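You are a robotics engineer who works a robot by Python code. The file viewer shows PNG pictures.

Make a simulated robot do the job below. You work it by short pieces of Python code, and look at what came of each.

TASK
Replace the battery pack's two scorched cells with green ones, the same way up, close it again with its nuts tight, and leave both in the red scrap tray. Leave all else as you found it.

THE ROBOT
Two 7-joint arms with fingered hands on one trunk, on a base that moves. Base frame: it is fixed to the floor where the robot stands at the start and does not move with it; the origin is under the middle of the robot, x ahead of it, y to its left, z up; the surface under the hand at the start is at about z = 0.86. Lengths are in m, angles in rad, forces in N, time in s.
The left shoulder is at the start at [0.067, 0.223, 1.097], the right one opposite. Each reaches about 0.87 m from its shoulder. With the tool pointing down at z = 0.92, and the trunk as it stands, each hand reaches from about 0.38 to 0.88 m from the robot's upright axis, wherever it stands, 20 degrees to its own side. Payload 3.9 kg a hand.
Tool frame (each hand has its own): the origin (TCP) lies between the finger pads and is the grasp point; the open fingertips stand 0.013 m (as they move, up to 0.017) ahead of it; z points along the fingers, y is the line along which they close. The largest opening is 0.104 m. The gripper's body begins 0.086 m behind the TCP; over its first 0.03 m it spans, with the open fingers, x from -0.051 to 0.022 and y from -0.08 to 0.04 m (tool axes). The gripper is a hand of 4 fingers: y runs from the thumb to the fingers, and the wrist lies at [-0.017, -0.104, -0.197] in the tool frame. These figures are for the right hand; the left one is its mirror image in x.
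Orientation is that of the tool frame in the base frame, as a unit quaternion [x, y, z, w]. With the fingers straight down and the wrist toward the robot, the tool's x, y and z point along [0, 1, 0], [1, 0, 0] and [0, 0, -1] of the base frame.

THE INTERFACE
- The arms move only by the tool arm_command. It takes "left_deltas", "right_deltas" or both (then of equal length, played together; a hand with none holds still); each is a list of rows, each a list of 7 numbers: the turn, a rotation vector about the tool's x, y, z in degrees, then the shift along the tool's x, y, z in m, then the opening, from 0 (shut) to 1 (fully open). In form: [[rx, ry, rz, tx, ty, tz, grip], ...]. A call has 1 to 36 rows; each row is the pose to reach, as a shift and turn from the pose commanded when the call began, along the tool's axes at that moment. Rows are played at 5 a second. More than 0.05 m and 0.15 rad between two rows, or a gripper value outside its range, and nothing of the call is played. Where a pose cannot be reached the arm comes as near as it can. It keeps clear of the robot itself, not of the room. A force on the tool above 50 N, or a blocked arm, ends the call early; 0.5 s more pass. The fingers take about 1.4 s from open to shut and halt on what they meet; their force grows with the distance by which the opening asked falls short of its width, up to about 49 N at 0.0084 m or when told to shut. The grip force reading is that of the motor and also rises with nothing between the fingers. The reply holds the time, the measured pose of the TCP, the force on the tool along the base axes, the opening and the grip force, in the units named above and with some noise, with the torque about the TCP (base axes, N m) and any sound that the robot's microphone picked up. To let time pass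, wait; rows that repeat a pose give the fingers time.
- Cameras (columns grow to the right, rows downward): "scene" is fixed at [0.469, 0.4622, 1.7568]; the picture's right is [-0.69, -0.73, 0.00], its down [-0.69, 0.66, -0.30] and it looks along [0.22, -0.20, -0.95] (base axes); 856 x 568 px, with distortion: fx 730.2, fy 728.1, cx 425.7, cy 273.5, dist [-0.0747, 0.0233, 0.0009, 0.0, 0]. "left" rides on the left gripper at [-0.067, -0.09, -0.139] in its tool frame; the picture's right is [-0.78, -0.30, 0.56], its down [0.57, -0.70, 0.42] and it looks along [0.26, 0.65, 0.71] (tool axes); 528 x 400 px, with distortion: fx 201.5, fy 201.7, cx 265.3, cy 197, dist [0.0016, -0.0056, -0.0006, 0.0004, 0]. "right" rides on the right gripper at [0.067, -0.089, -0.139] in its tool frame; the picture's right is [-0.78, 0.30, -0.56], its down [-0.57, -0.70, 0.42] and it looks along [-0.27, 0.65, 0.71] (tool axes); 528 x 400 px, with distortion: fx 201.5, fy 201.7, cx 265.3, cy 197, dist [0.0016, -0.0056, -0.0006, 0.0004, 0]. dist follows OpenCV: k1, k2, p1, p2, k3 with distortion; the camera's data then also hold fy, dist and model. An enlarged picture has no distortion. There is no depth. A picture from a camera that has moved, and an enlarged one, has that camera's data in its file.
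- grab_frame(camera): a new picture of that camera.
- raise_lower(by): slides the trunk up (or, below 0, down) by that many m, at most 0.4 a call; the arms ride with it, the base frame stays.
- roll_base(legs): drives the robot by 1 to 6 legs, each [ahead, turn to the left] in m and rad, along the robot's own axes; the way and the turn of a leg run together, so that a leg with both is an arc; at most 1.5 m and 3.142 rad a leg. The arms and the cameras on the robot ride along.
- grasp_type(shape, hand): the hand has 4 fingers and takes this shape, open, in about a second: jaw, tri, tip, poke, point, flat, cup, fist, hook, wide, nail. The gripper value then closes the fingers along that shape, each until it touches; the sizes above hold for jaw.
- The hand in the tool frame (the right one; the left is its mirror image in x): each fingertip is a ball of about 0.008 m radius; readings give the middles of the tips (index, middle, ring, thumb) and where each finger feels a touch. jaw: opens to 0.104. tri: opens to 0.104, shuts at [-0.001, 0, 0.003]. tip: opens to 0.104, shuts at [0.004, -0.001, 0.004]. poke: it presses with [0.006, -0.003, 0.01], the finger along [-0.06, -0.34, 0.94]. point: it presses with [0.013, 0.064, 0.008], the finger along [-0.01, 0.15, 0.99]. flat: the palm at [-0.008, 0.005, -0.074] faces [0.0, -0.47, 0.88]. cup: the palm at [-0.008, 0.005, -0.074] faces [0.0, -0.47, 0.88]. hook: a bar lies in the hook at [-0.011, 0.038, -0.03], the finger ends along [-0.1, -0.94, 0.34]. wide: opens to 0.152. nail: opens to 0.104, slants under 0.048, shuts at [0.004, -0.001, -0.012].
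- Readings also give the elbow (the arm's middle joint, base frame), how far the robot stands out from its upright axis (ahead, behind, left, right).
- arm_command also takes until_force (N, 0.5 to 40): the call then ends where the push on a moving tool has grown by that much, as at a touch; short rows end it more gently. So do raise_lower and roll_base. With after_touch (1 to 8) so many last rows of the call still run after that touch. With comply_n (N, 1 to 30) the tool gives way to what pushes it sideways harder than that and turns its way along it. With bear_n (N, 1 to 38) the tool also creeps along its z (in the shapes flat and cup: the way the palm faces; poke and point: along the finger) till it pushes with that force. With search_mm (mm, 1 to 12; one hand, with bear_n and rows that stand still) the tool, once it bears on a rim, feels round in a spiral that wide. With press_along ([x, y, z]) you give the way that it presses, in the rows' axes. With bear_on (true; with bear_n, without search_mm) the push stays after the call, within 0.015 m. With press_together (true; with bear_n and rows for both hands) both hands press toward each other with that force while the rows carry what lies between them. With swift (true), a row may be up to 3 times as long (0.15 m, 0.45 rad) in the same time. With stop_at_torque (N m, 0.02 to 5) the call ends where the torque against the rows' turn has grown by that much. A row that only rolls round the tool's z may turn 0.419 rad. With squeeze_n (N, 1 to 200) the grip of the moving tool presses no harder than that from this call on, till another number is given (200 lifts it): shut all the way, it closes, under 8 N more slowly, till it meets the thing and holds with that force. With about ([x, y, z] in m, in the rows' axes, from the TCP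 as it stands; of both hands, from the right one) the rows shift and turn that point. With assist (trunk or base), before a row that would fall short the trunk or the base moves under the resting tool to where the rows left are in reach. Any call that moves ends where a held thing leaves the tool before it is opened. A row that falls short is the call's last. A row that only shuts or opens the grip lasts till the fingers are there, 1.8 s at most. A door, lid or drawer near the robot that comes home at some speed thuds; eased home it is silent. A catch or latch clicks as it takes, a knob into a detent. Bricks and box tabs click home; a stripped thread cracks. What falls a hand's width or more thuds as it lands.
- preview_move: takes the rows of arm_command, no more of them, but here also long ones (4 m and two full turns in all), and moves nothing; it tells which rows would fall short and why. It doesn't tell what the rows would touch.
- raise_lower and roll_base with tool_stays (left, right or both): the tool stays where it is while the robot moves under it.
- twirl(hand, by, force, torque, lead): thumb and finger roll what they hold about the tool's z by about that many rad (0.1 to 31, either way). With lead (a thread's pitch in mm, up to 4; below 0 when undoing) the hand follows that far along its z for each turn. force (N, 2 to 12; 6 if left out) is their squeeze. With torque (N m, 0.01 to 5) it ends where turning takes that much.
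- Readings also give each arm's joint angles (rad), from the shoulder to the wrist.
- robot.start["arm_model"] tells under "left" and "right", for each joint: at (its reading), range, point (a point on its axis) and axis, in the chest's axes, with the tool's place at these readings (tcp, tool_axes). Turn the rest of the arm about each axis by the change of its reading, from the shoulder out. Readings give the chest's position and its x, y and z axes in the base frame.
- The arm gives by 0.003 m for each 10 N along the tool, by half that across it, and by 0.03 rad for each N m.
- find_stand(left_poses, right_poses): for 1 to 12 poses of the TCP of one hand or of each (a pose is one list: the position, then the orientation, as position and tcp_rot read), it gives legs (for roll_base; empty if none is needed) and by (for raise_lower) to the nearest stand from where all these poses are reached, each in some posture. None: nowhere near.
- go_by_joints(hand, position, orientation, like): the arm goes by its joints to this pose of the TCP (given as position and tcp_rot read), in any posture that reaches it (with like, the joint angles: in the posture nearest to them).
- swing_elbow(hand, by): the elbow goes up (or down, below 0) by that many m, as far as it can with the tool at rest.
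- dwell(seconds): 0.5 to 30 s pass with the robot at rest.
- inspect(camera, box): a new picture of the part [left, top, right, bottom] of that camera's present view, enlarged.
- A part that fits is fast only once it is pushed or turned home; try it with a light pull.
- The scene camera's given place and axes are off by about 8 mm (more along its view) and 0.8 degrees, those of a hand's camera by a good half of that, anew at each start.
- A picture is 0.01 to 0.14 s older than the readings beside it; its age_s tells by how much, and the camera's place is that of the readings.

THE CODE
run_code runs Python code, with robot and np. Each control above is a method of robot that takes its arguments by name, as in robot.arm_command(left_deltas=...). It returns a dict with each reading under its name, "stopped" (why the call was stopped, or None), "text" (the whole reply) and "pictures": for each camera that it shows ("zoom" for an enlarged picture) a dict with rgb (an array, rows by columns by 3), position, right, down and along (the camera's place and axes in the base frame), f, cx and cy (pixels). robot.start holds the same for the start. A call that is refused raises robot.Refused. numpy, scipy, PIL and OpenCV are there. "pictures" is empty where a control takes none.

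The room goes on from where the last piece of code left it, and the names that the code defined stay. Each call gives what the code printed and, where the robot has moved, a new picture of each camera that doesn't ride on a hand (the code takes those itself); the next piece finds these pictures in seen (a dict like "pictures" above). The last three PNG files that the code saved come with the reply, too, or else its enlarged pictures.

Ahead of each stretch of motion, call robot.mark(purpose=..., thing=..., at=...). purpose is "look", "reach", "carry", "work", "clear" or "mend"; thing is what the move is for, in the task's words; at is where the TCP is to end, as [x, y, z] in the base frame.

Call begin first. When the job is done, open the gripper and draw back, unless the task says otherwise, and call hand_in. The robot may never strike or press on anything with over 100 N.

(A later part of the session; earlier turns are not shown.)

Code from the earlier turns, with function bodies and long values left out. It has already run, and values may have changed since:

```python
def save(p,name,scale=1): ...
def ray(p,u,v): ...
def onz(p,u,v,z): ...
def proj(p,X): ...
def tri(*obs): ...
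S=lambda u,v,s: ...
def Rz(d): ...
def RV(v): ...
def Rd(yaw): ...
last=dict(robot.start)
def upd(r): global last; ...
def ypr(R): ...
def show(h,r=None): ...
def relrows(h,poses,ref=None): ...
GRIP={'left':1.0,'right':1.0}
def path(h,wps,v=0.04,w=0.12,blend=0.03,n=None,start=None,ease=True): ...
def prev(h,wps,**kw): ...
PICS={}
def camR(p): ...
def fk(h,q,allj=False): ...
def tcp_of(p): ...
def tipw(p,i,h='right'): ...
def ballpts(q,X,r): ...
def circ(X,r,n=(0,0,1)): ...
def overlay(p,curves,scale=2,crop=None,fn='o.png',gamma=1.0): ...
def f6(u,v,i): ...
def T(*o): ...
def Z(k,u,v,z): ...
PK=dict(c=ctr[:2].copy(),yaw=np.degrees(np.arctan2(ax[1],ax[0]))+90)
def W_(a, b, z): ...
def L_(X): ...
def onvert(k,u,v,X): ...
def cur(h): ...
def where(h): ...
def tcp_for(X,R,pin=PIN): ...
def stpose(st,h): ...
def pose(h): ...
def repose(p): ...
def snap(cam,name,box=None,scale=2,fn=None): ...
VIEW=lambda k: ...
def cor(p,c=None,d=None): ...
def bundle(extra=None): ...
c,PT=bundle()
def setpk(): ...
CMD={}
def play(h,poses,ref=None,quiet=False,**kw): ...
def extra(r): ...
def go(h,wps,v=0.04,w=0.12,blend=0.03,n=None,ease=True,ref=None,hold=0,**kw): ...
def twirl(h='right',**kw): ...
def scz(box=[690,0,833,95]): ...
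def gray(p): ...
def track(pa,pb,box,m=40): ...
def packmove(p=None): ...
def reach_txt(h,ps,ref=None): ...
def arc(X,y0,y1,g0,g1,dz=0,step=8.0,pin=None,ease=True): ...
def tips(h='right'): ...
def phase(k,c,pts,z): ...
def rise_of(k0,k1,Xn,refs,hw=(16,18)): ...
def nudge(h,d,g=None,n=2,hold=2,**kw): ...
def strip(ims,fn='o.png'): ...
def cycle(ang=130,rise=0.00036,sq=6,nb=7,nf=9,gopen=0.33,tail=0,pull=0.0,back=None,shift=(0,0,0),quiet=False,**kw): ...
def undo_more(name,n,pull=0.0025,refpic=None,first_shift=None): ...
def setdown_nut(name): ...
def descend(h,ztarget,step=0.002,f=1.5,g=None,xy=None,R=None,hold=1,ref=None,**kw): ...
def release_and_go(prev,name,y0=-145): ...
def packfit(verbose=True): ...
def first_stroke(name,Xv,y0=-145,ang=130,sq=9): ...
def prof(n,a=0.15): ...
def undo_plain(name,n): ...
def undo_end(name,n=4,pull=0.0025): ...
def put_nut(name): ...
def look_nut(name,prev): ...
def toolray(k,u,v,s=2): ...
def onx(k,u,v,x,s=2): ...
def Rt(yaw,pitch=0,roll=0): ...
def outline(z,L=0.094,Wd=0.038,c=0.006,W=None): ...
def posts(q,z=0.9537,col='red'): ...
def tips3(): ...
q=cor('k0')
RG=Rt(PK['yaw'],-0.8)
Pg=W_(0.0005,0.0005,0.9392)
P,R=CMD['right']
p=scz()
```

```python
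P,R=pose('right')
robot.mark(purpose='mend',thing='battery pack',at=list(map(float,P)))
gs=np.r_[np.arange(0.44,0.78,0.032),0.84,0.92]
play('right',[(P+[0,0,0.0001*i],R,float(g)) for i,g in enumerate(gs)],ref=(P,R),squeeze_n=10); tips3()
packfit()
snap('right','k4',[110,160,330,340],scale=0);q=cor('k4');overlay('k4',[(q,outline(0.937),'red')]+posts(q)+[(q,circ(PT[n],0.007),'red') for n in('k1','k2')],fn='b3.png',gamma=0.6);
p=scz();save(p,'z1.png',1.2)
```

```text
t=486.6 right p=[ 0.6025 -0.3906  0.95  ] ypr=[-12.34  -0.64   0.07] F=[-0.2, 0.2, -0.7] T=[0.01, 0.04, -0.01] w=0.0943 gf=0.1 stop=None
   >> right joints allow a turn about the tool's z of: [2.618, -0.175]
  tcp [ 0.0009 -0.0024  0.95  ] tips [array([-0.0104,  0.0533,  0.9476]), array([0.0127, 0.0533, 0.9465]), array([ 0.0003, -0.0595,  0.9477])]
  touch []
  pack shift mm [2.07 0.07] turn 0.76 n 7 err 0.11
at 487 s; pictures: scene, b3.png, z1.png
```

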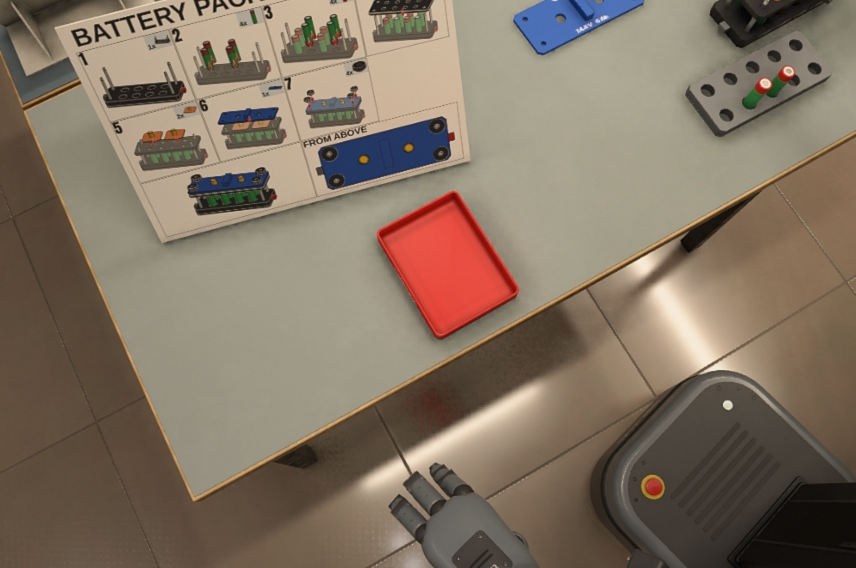

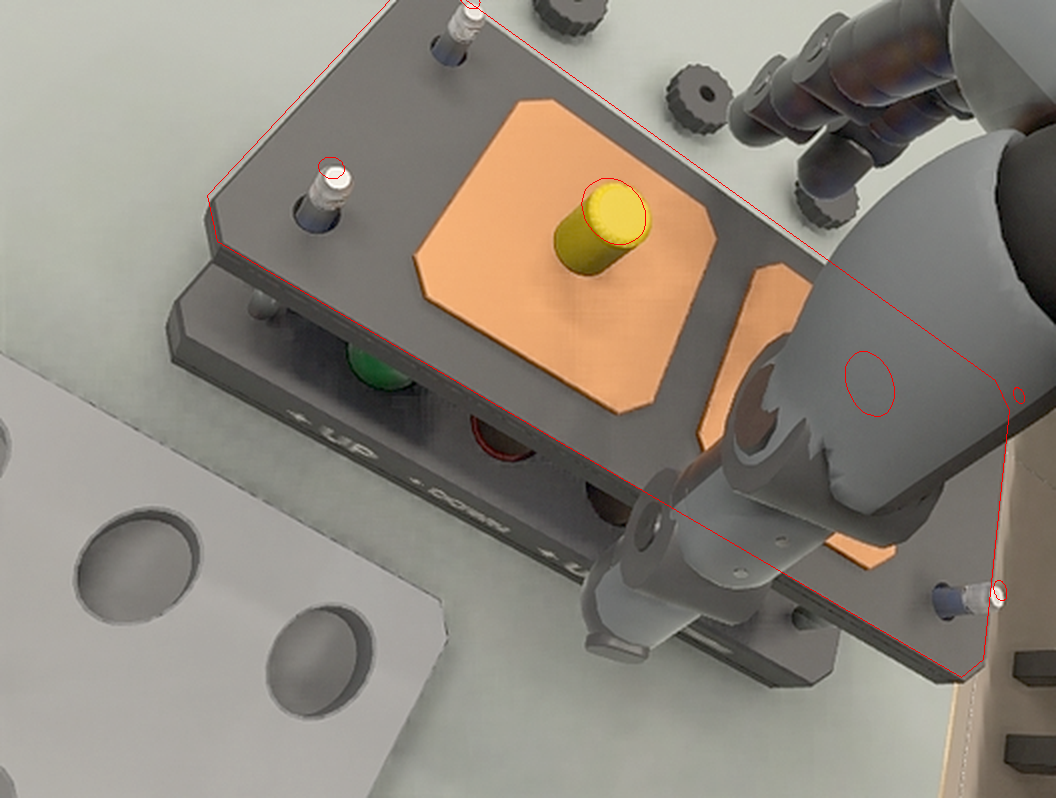

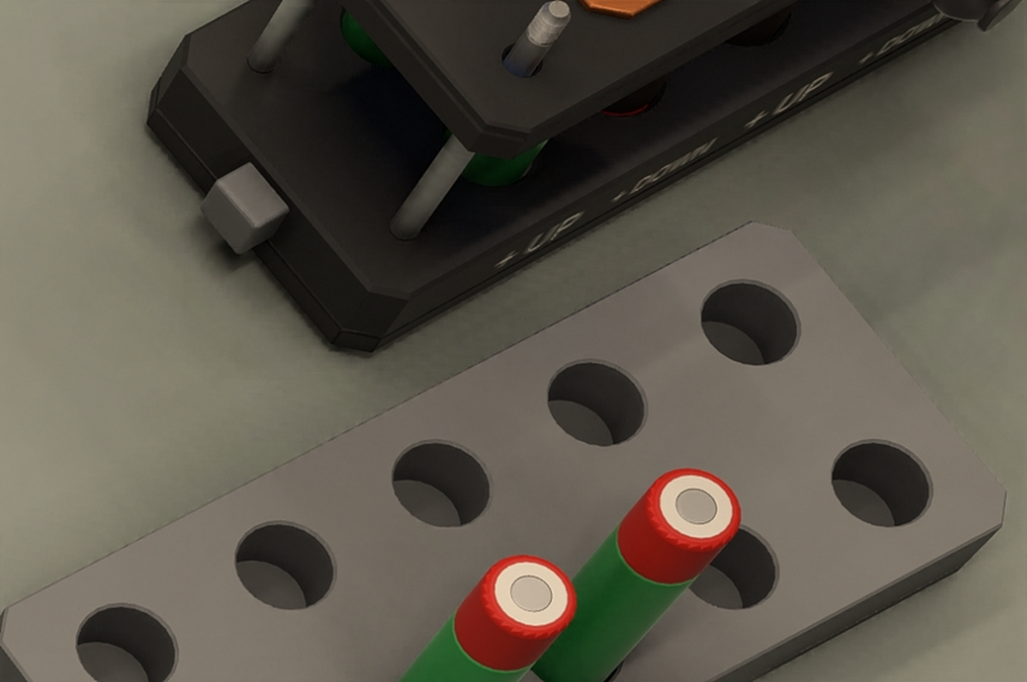

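```python
RG=Rt(PK['yaw'],-0.8); Pg=W_(0.0005,-0.0003,0.9352)
robot.mark(purpose='mend',thing='holder plate with bus plates',at=list(map(float,Pg)))
go('right',[(Pg,RG,0.86)],n=3,hold=1); tips3()
play('right',[(Pg,RG,0.82),(Pg,RG,0.0),(Pg,RG,0.0),(Pg,RG,0.0)],squeeze_n=16); tips3()
snap('right','k5',[130,160,330,340],scale=0);overlay('k5',[],fn='b2.png',gamma=0.6)
HOLDGRIP=(pose('right'),np.array(last['right_fingertips']),dict(PK),CMD['right'])
nudge('right',[0,0,0.003],n=3,hold=4); tips3()
snap('right','k6',[130,160,330,340],scale=0);overlay('k6',[],fn='b3.png',gamma=0.6); packfit()
```

```text
t=487.4 right p=[ 0.6053 -0.3898  0.9371] ypr=[-12.34  -0.64   0.07] F=[0.4, 0.5, -0.9] T=[0.01, 0.02, -0.02] w=0.0879 gf=0.0 stop=None
   >> right joints allow a turn about the tool's z of: [2.618, -0.175]
  tcp [-0.0005  0.0002  0.9371] tips [array([-0.0122,  0.0526,  0.9336]), array([0.0109, 0.0534, 0.9338]), array([-0.0006, -0.0528,  0.934 ])]
  touch []
t=489.5 right p=[ 0.6047 -0.3912  0.935 ] ypr=[-12.34  -0.73  -0.  ] F=[-0.3, 0.4, 0.0] T=[-0.02, 0.05, 0.01] w=0.0747 gf=16.0 stop=None
   >> left_mean force: [0.01, -0.08, 0.16] | right_mean force: [0.73, -0.11, -0.13] | right_touch: [[0.011, 0.0376, 0.0039], [-0.0105, 0.0379, 0.004], -, [0.0007, -0.0387, 0.0034]] | right joints allow a turn about the tool's z of: [2.618, -0.175]
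  tcp [ 0.001  -0.0001  0.935 ] tips [array([-0.0102,  0.0424,  0.9313]), array([0.0121, 0.0431, 0.9315]), array([ 0.001 , -0.0441,  0.9313])]
  touch [array([-0.0098,  0.0376,  0.9316]), array([0.0117, 0.0378, 0.9315]), None, array([ 0.0002, -0.0388,  0.9311])]
t=491.0 right p=[ 0.6049 -0.3908  0.9367] ypr=[-12.34  -0.64   0.07] F=[-0.7, 0.3, -2.9] T=[0.0, 0.01, 0.0] w=0.0747 gf=16.9 stop=None
   >> left_mean force: [0.18, -0.12, -0.12] | right_mean force: [-0.39, 0.02, -2.12] | right_touch: [[0.0111, 0.0383, 0.0042], [-0.0117, 0.0388, 0.0041], -, [-0.0003, -0.0377, 0.0032]] | right joints allow a turn about the tool's z of: [2.618, -0.175]
  tcp [ 0.0006 -0.      0.9367] tips [array([-0.0107,  0.0425,  0.933 ]), array([0.0116, 0.0432, 0.9331]), array([ 0.0006, -0.044 ,  0.9331])]
  touch [array([-0.0104,  0.0384,  0.933 ]), array([0.0124, 0.0388, 0.9331]), None, array([ 0.0008, -0.0377,  0.9331])]
  pack shift mm [2.06 0.07] turn 0.76 n 7 err 0.12
at 491 s; pictures: scene, b2.png, b3.png
```

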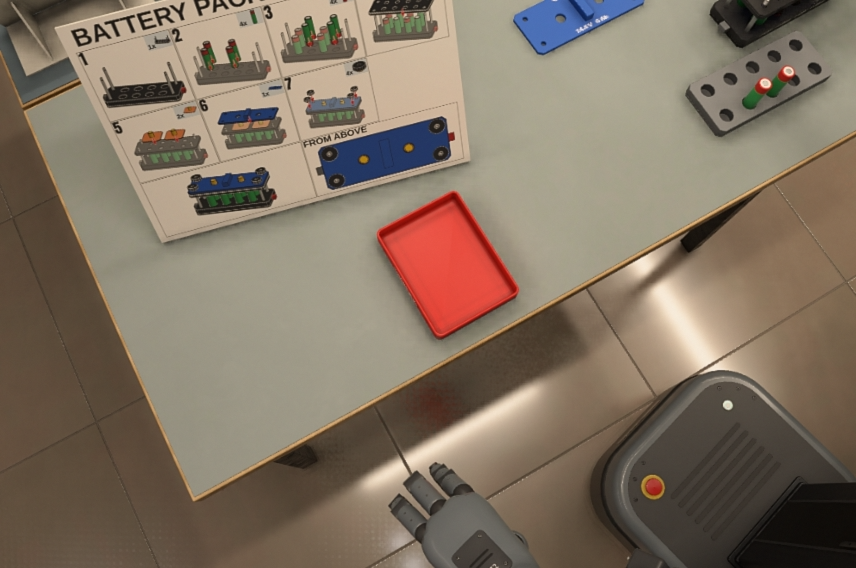

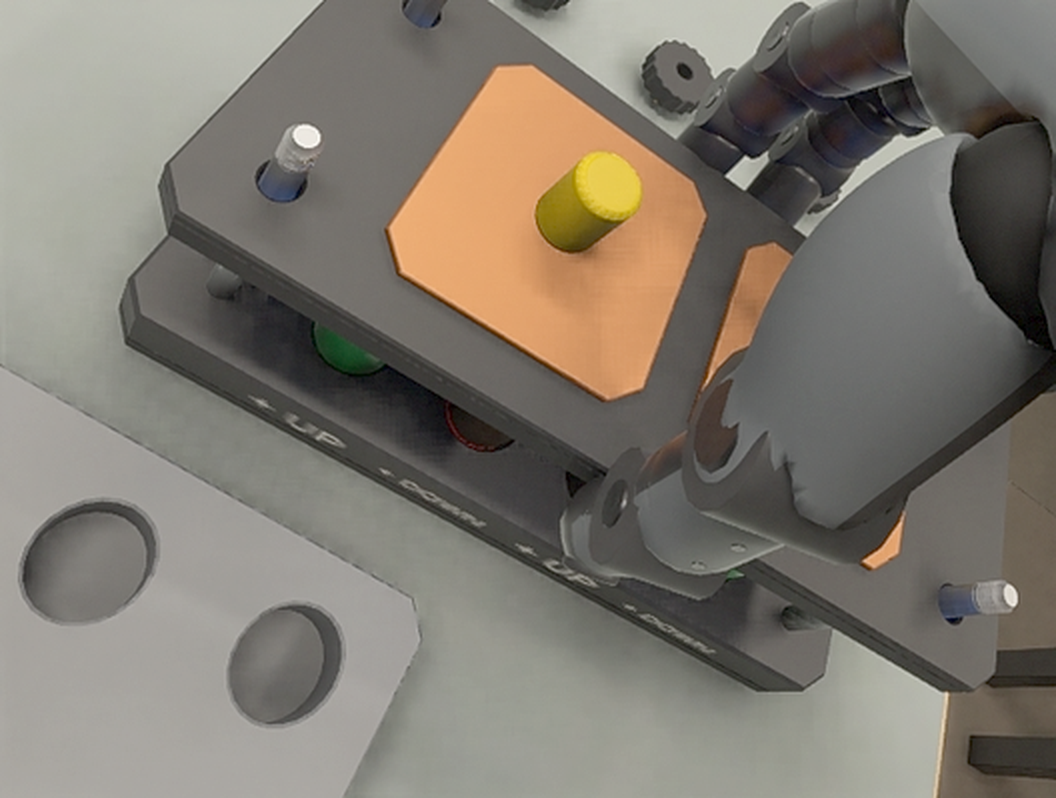

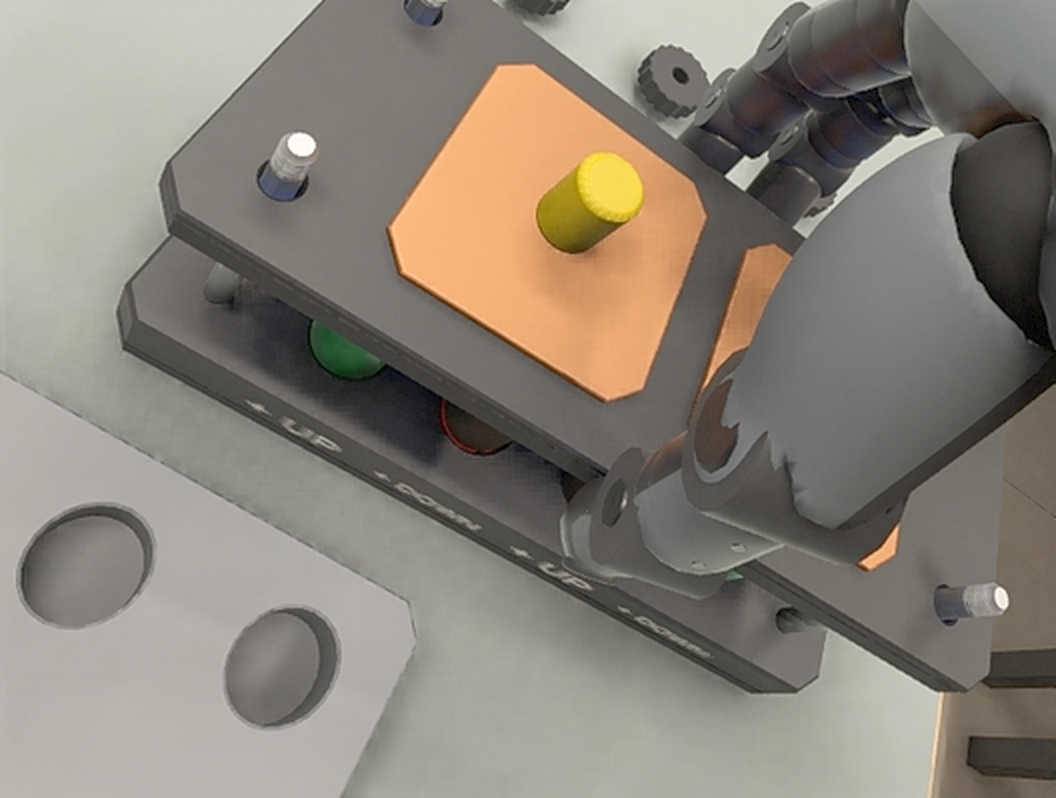

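```python
robot.mark(purpose='carry',thing='holder plate with bus plates',at=list(map(float,W_(-0.28,-0.085,0.88))))
nudge('right',[0,0,0.009],n=5,hold=2,until_force=3); tips3()
snap('right','k7',[130,160,330,340],scale=0);overlay('k7',[],fn='b3.png',gamma=0.6); packfit()
```

```text
t=493.0 right p=[ 0.6045 -0.3918  0.9461] ypr=[-12.34  -0.64   0.07] F=[0.2, 1.0, -2.3] T=[0.02, 0.0, 0.02] w=0.0747 gf=15.8 stop=None
   >> left_mean force: [-0.08, -0.14, -0.25] | right_mean force: [0.26, 0.29, -2.69] | right_touch: [[0.0111, 0.0378, 0.0036], [-0.0106, 0.0376, 0.0039], -, [-0.0008, -0.0379, 0.0032]] | right joints allow a turn about the tool's z of: [2.618, -0.175]
  tcp [ 0.0017 -0.0002  0.9461] tips [array([-0.0096,  0.0423,  0.9424]), array([0.0127, 0.043 , 0.9425]), array([ 0.0016, -0.0441,  0.9425])]
  touch [array([-0.0094,  0.0377,  0.9429]), array([0.0123, 0.0374, 0.9426]), None, array([ 0.0024, -0.038 ,  0.9425])]
  pack shift mm [2.06 0.07] turn 0.75 n 7 err 0.12
at 493 s; pictures: scene, b3.png
```

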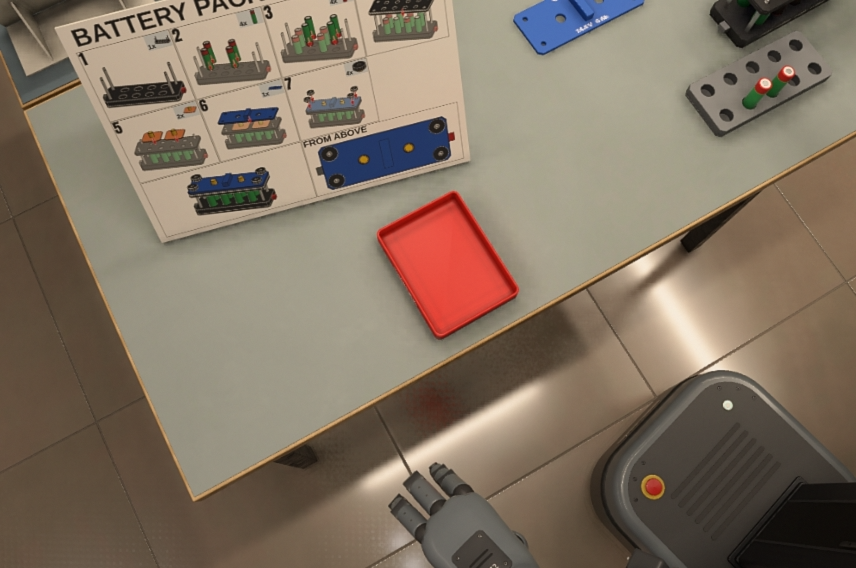

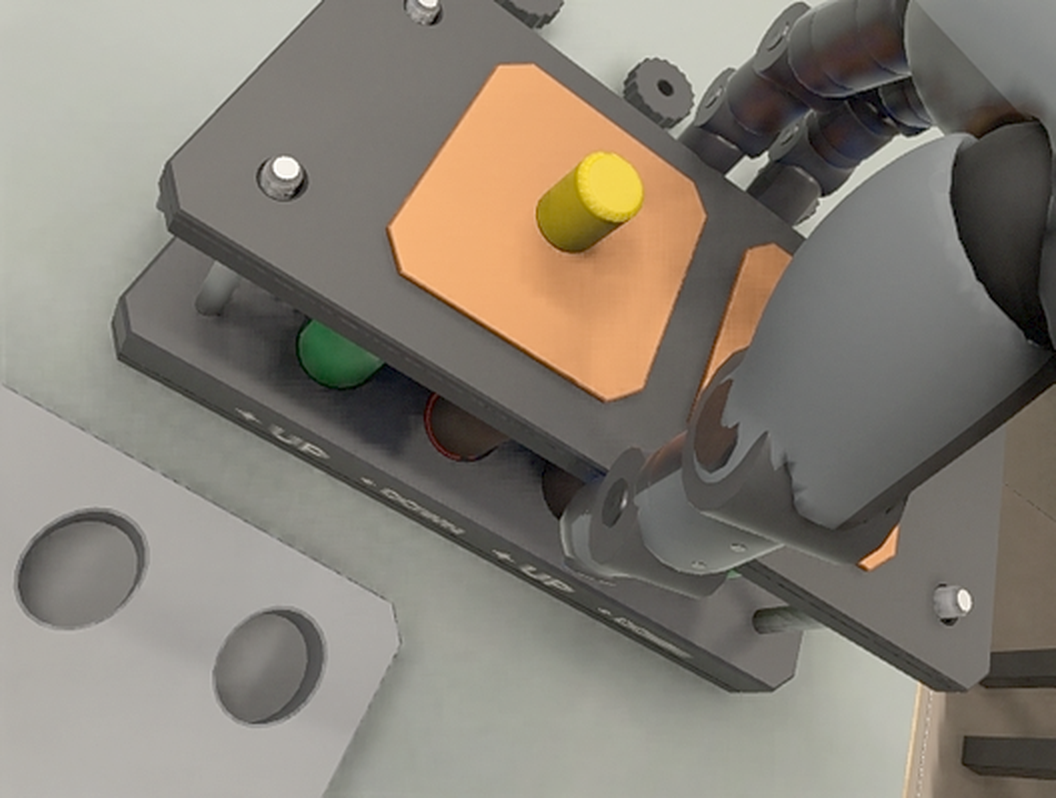

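```python
nudge('right',[0,0,0.026],n=6,hold=1,until_force=3)
snap('right','k8',[130,160,330,340],scale=0); HOLDUP=(pose('right'),dict(PK))
rax=PT['n5']-PT['n1'];rax[2]=0;rax/=np.linalg.norm(rax); rby=np.array([-rax[1],rax[0],0]); YR=np.degrees(np.arctan2(rby[1],rby[0]))
def LR(X): d=np.array(X)-PT['n1']; return np.array([d@rax,d@rby,X[2]])
def WR(a,b,z): X=PT['n1']+a*rax+b*rby; X[2]=z; return X
print(YR,[LR(Z('a1r',u,v,0.879)) for u,v in((272,180),(230,198),(27,568),(46,604))],LR(PT['f2']),LR(PT['sA']),LR(PT['sB']))
if not last['stopped']:
    aend=np.mean([LR(Z('a1r',u,v,0.879))[0] for u,v in((230,198),(27,568))])
    Rh=Rt(YR,-0.8,-5.4); Xh=WR(aend+0.018-0.094,0.022,0.8791)
    P,R=pose('right')
    wps=[(P+[0,0,0.008],R,0),([*(0.15*P[:2]+0.85*Xh[:2]),0.982],Rt(YR,-0.8,-1),0),([*Xh[:2],0.95],Rt(YR,-0.8,-3),0),(Xh+[0,0,0.012],Rh,0)]
    print(Xh,reach_txt('right',path('right',wps,v=0.025,blend=0.03)))
    go('right',wps,v=0.025,blend=0.03,hold=1); tips3()
    snap('right','l0',scale=0);overlay('l0',[],fn='b3.png',gamma=0.7); p=scz([600,20,830,173]);save(p,'z1.png',1.2)
```

```text
t=494.6 right p=[ 0.6034 -0.392   0.9709] ypr=[-12.34  -0.64   0.07] F=[0.6, -0.4, -2.7] T=[0.0, -0.01, 0.01] w=0.0747 gf=15.8 stop=None
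   >> right_touch: [[0.0105, 0.0383, 0.0035], [-0.0109, 0.0385, 0.0042], -, [0.0005, -0.0372, 0.003]] | right joints allow a turn about the tool's z of: [2.443, -0.175]
-14.124702322464762 [array([-0.016 ,  0.0635,  0.879 ]), array([-0.0217,  0.058 ,  0.879 ]), array([-0.0217, -0.0138,  0.879 ]), array([-0.0161, -0.0192,  0.879 ])] [0.0399 0.0439 0.8791] [0.0402 0.0002 0.9306] [0.0798 0.0002 0.9304]
[ 0.5766 -0.0911  0.8791] every row is in reach
t=498.7 right p=[ 0.5781 -0.0913  0.89  ] ypr=[-13.77  -1.22  -5.33] F=[0.4, 0.1, -3.1] T=[0.0, -0.05, -0.02] w=0.0746 gf=15.8 stop=None
   >> right_touch: [[0.0104, 0.0378, 0.0041], [-0.0103, 0.0377, 0.0042], -, [0.0, -0.0376, 0.003]] | right joints allow a turn about the tool's z of: [5.411, -0.873]
  tcp [-0.2865 -0.0895  0.89  ] tips [array([-0.2962, -0.0467,  0.8857]), array([-0.274 , -0.0466,  0.8878]), array([-0.2873, -0.1334,  0.886 ])]
  touch [array([-0.2954, -0.0513,  0.8858]), array([-0.2748, -0.052 ,  0.8876]), None, array([-0.2873, -0.127 ,  0.8862])]
at 499 s; pictures: scene, b3.png, z1.png
```

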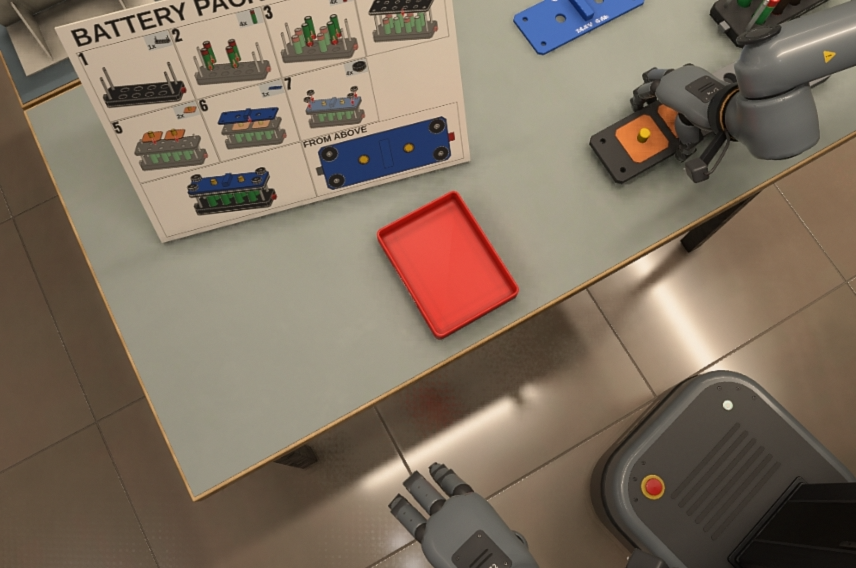

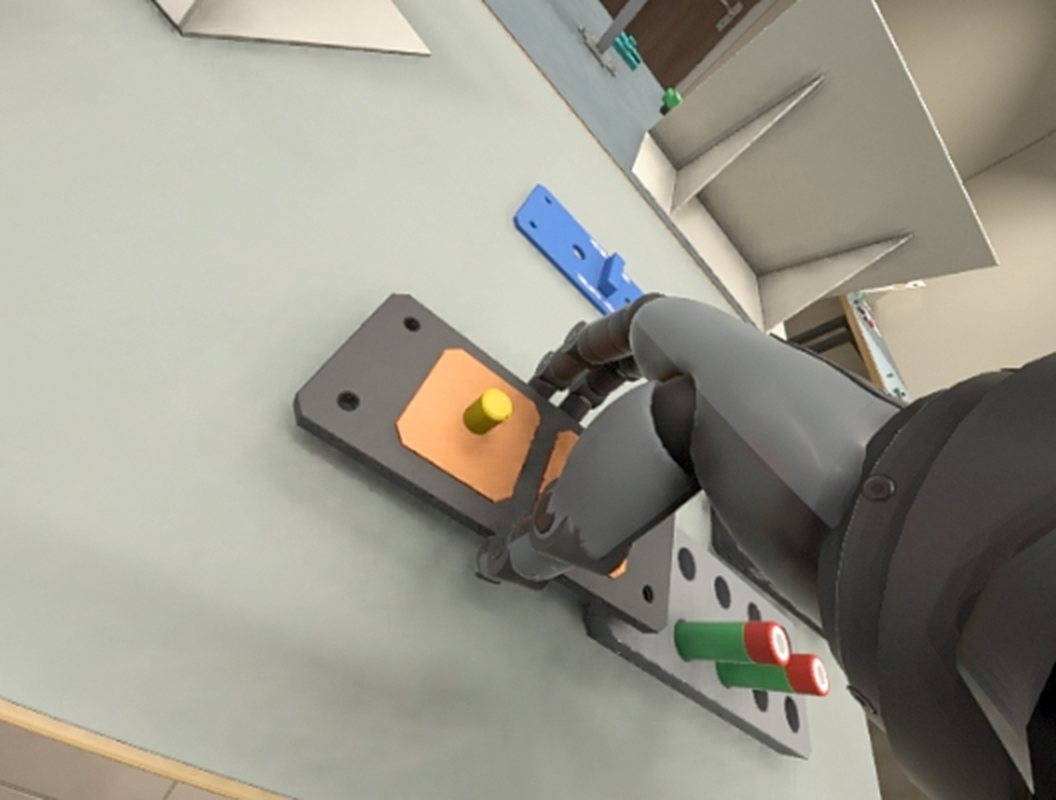

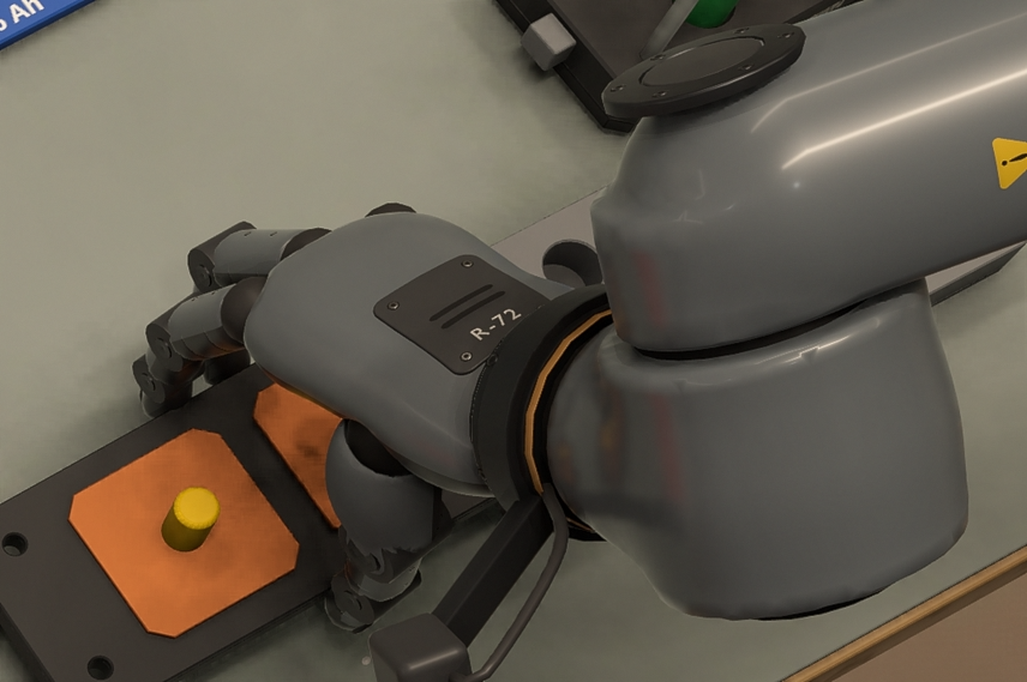

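```python
snap('right','l1',[130,160,330,340],scale=0)
descend('right',0.873,step=0.0015,f=3.0,hold=2,xy=Xh[:2],R=Rh); tips3()
snap('right','l2',[130,160,330,340],scale=0);overlay('l2',[],fn='b3.png',gamma=0.6);
snap('right','l3',[270,270,390,360],scale=0);overlay('l3',[],fn='b2.png',gamma=0.6);
print([track(PICS['l1'],PICS['l2'],(u-h,v-h,u+h,v+h)) for u,v,h in ((142,90,20),(303,95,25),(475,302,15))])
```

```text
t=501.5 right p=[ 0.576  -0.0899  0.8796] ypr=[-13.95  -0.8   -5.86] F=[-0.6, 0.2, -1.6] T=[-0.02, 0.06, -0.02] w=0.0743 gf=15.7 stop=stopped in row 12 (right hand): the force on the tool changed by as much as was asked; the commanded pose now lies on the row's line, as far along as the tool got
   >> right_touch: [[0.0112, 0.0384, 0.0045], [-0.0111, 0.0392, 0.0041], -, [0.0006, -0.0377, 0.0026]] | right joints allow a turn about the tool's z of: [5.411, -0.873] | stopped in row 12 (right hand): the force on the tool changed by as much as was asked; the commanded pose now lies on the row's line, as far along as the tool got
  tcp [-0.2874 -0.0918  0.8796] tips [array([-0.297 , -0.049 ,  0.8749]), array([-0.2748, -0.0489,  0.8773]), array([-0.2883, -0.1358,  0.8759])]
  touch [array([-0.2969, -0.053 ,  0.8745]), array([-0.2748, -0.0529,  0.8772]), None, array([-0.2889, -0.1295,  0.8764])]
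[(array([-0.9883,  1.8319], dtype=float32), 0.9500170946121216), (array([-1.3356, -0.1453], dtype=float32), 0.9918124675750732), (array([ 3.3777, -0.8762], dtype=float32), 0.9737425446510315)]
at 502 s; pictures: scene, b3.png, b2.png
```

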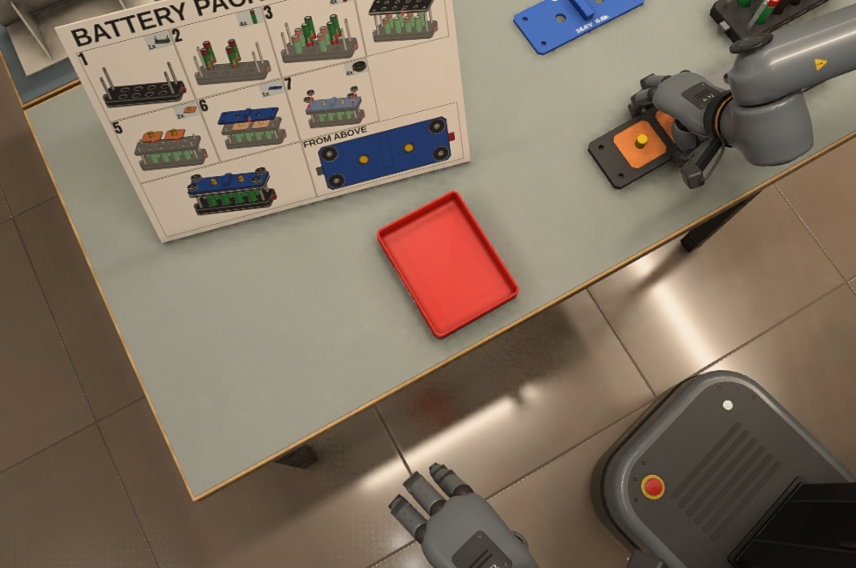

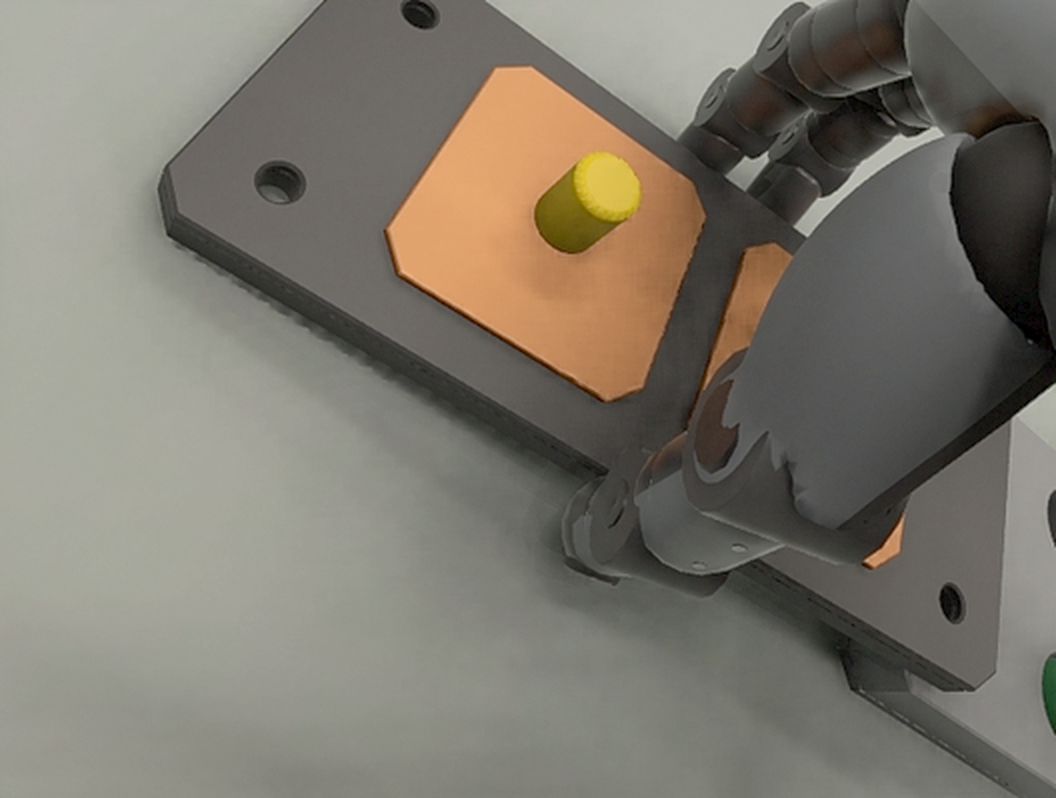

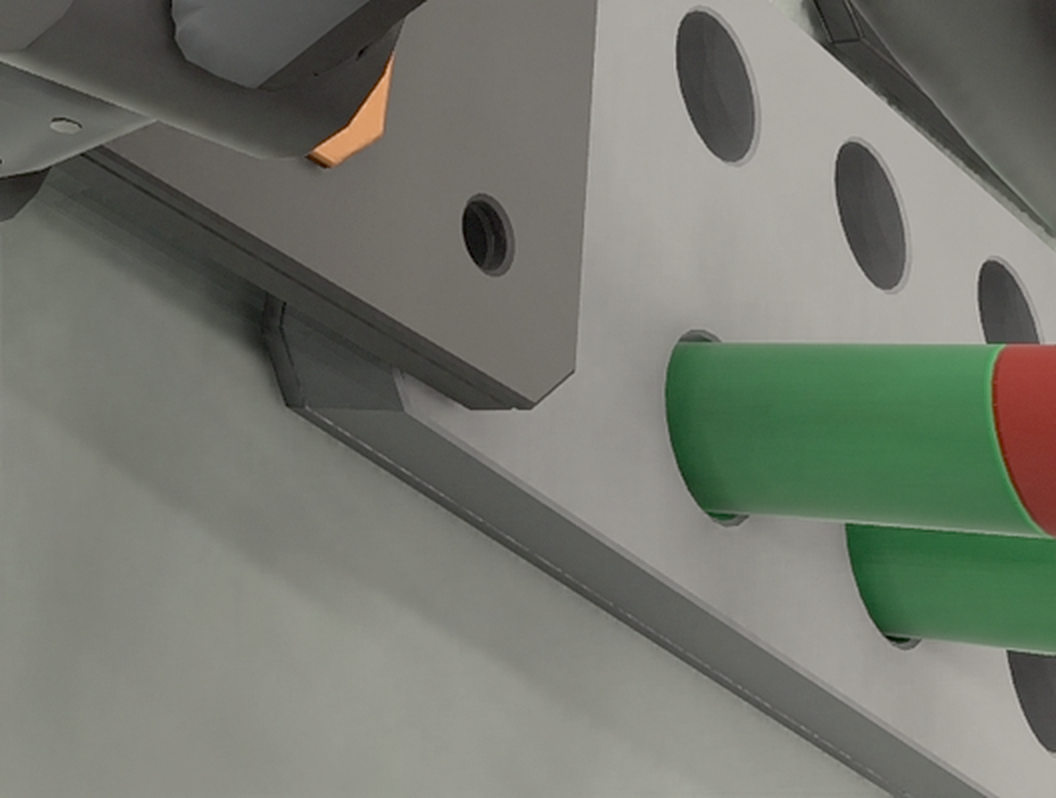

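```python
nudge('right',[0,0,-0.0015],n=2,hold=2); 
HOLDAT=(pose('right'),CMD['right'],np.array(last['right_fingertips']))
snap('right','l4',[130,160,330,340],scale=0)
P,R=CMD['right']
robot.mark(purpose='clear',thing='holder plate',at=list(map(float,P+[0,0,0.06])))
play('right',[(P,R,0.80),(P,R,0.90)],ref=(P,R))
snap('right','l5',[130,160,330,340],scale=0);overlay('l5',[],fn='b3.png',gamma=0.6);
print([track(PICS['l4'],PICS['l5'],(u-h,v-h,u+h,v+h)) for u,v,h in ((142,90,20),(303,95,25),(475,302,15))])
go('right',[(P+[0,0,0.03],R,0.92),(P+[0,-0.02,0.095],Rd(-22),0.92)],blend=0.02)
r=upd(robot.grasp_type(shape='tip',hand='right')); GRIP['right']=1.0
snap('right','l6',scale=0);overlay('l6',[],fn='b2.png',gamma=0.7)
p=scz([690,0,833,95]);save(p,'z1.png',1.2)
```

```text
t=502.4 right p=[ 0.5761 -0.0899  0.8791] ypr=[-14.27  -0.82  -5.86] F=[0.7, -0.7, 2.4] T=[0.0, 0.06, -0.01] w=0.0743 gf=16.2 stop=None
   >> left_mean force: [-0.2, 0.17, 0.04] | right_mean force: [-0.43, 0.04, 1.71] | right_touch: [[0.011, 0.0384, 0.0039], [-0.0113, 0.0374, 0.0046], -, [-0.0008, -0.038, 0.0032]] | right joints allow a turn about the tool's z of: [5.411, -0.873]
t=504.9 right p=[ 0.5762 -0.0898  0.8793] ypr=[-14.26  -0.98  -5.84] F=[0.0, 0.6, -0.3] T=[-0.01, -0.03, -0.02] w=0.0928 gf=0.1 stop=None
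   >> left_mean force: [-0.04, -0.02, -0.02] | right_mean force: [-0.06, 0.06, -0.16] | right joints allow a turn about the tool's z of: [5.411, -0.873]
[(array([0.0494, 0.7785], dtype=float32), 0.9902642965316772), (array([-0.0683,  0.6772], dtype=float32), 0.9932804107666016), (array([-0.031 ,  0.6588], dtype=float32), 0.9896852374076843)]
t=506.2 right p=[ 0.5738 -0.1127  0.9713] ypr=[-21.86  -0.03   0.25] F=[0.5, 1.6, 0.6] T=[-0.01, -0.01, 0.02] w=0.0959 gf=0.2 stop=None
   >> right joints allow a turn about the tool's z of: [5.236, -0.873]
at 507 s; pictures: scene, b3.png, b2.png, z1.png
```

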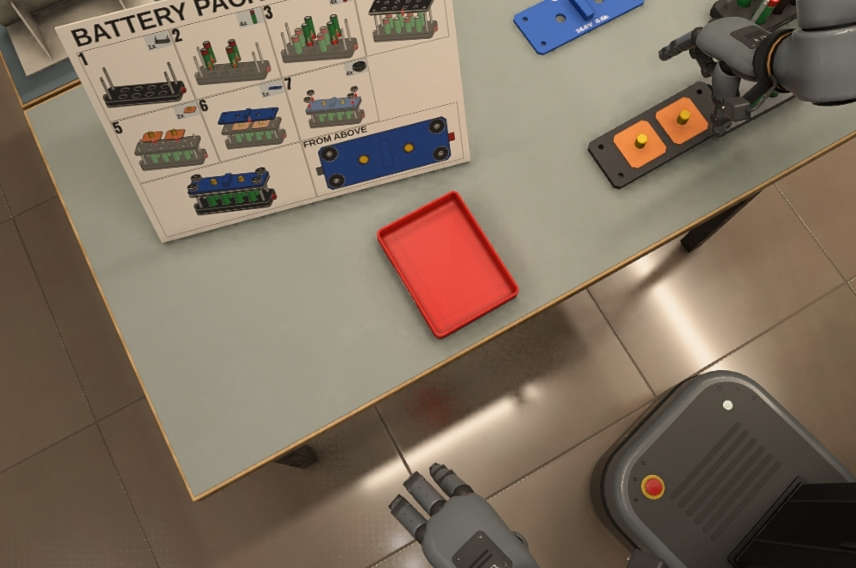

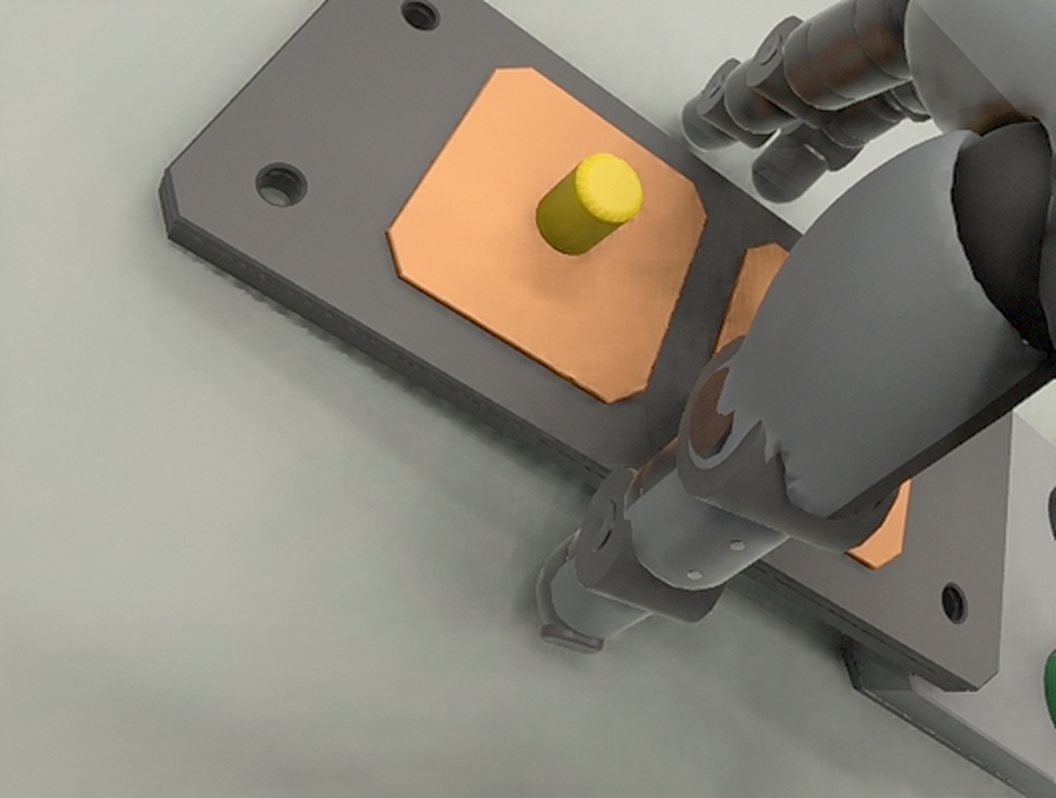

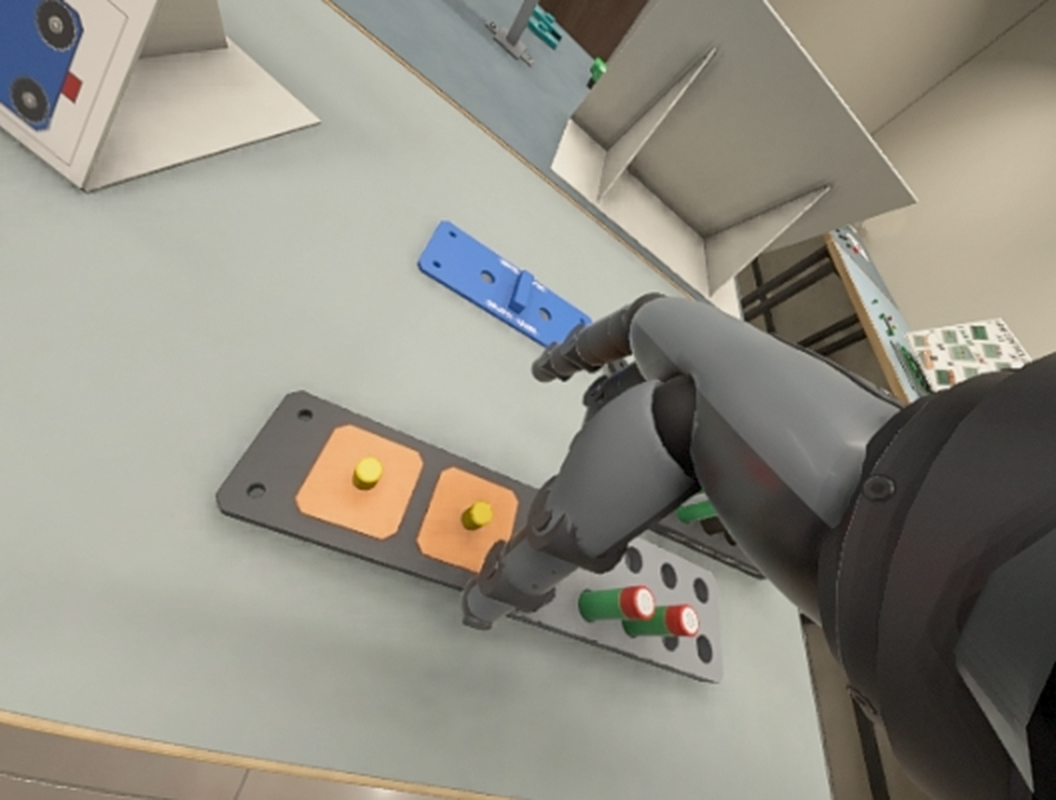

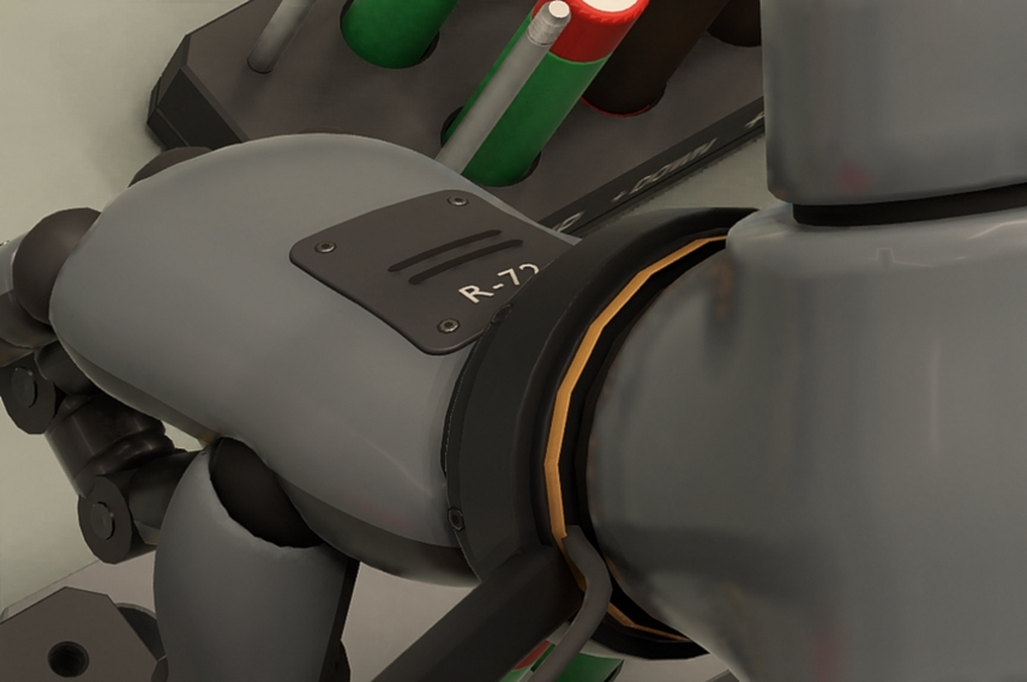

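```python
print('curled middle pin',onx('g0',1012,52,-0.002),onx('g0',1012,52,-0.003))
YC=PK['yaw']-45-13; RC=Rd(YC); PINC=np.array([0.0039,-0.0005,0.0033])
C3=W_(0.017,-0.017,0.9335); C2=W_(-0.017,-0.017,0.9335)
robot.mark(purpose='reach',thing='scorched cell, column 3',at=list(map(float,tcp_for(C3-[0,0,0.008],RC,PINC))))
Pa=tcp_for(C3+[0,0,0.032],RC,PINC)
go('right',[([0.58,-0.30,0.995],Rd(-52),0.6),(Pa+[0,0,0.015],RC,0.3),(Pa,RC,0.29)],blend=0.02,hold=1); packfit()
snap('right','m0',[80,160,304,329],scale=0);q=cor('m0')
cells=lambda q,z=0.9335,r=0.009,col='cyan':[(q,circ(W_(a,b,z),r),col) for a in(-.051,-.017,.017,.051) for b in(-.017,.017)]
overlay('m0',posts(q)+cells(q),fn='b3.png',gamma=0.7);
snap('right','m1',[180,205,290,288],scale=0);q=cor('m1');overlay('m1',posts(q)+cells(q),fn='b2.png',gamma=0.7);
```

```text
curled middle pin [-0.002   0.0308 -0.0311] [-0.003   0.0326 -0.0294]
t=510.0 right p=[ 0.5804 -0.4051  0.97  ] ypr=[-70.08   0.27  -0.19] F=[-0.4, 0.5, -0.6] T=[0.0, -0.01, -0.01] w=0.0309 gf=0.2 stop=None
   >> right joints allow a turn about the tool's z of: [1.745, -1.222]
  pack shift mm [2.08 0.05] turn 0.78 n 5 err 0.08
at 510 s; pictures: scene, b3.png, b2.png
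```

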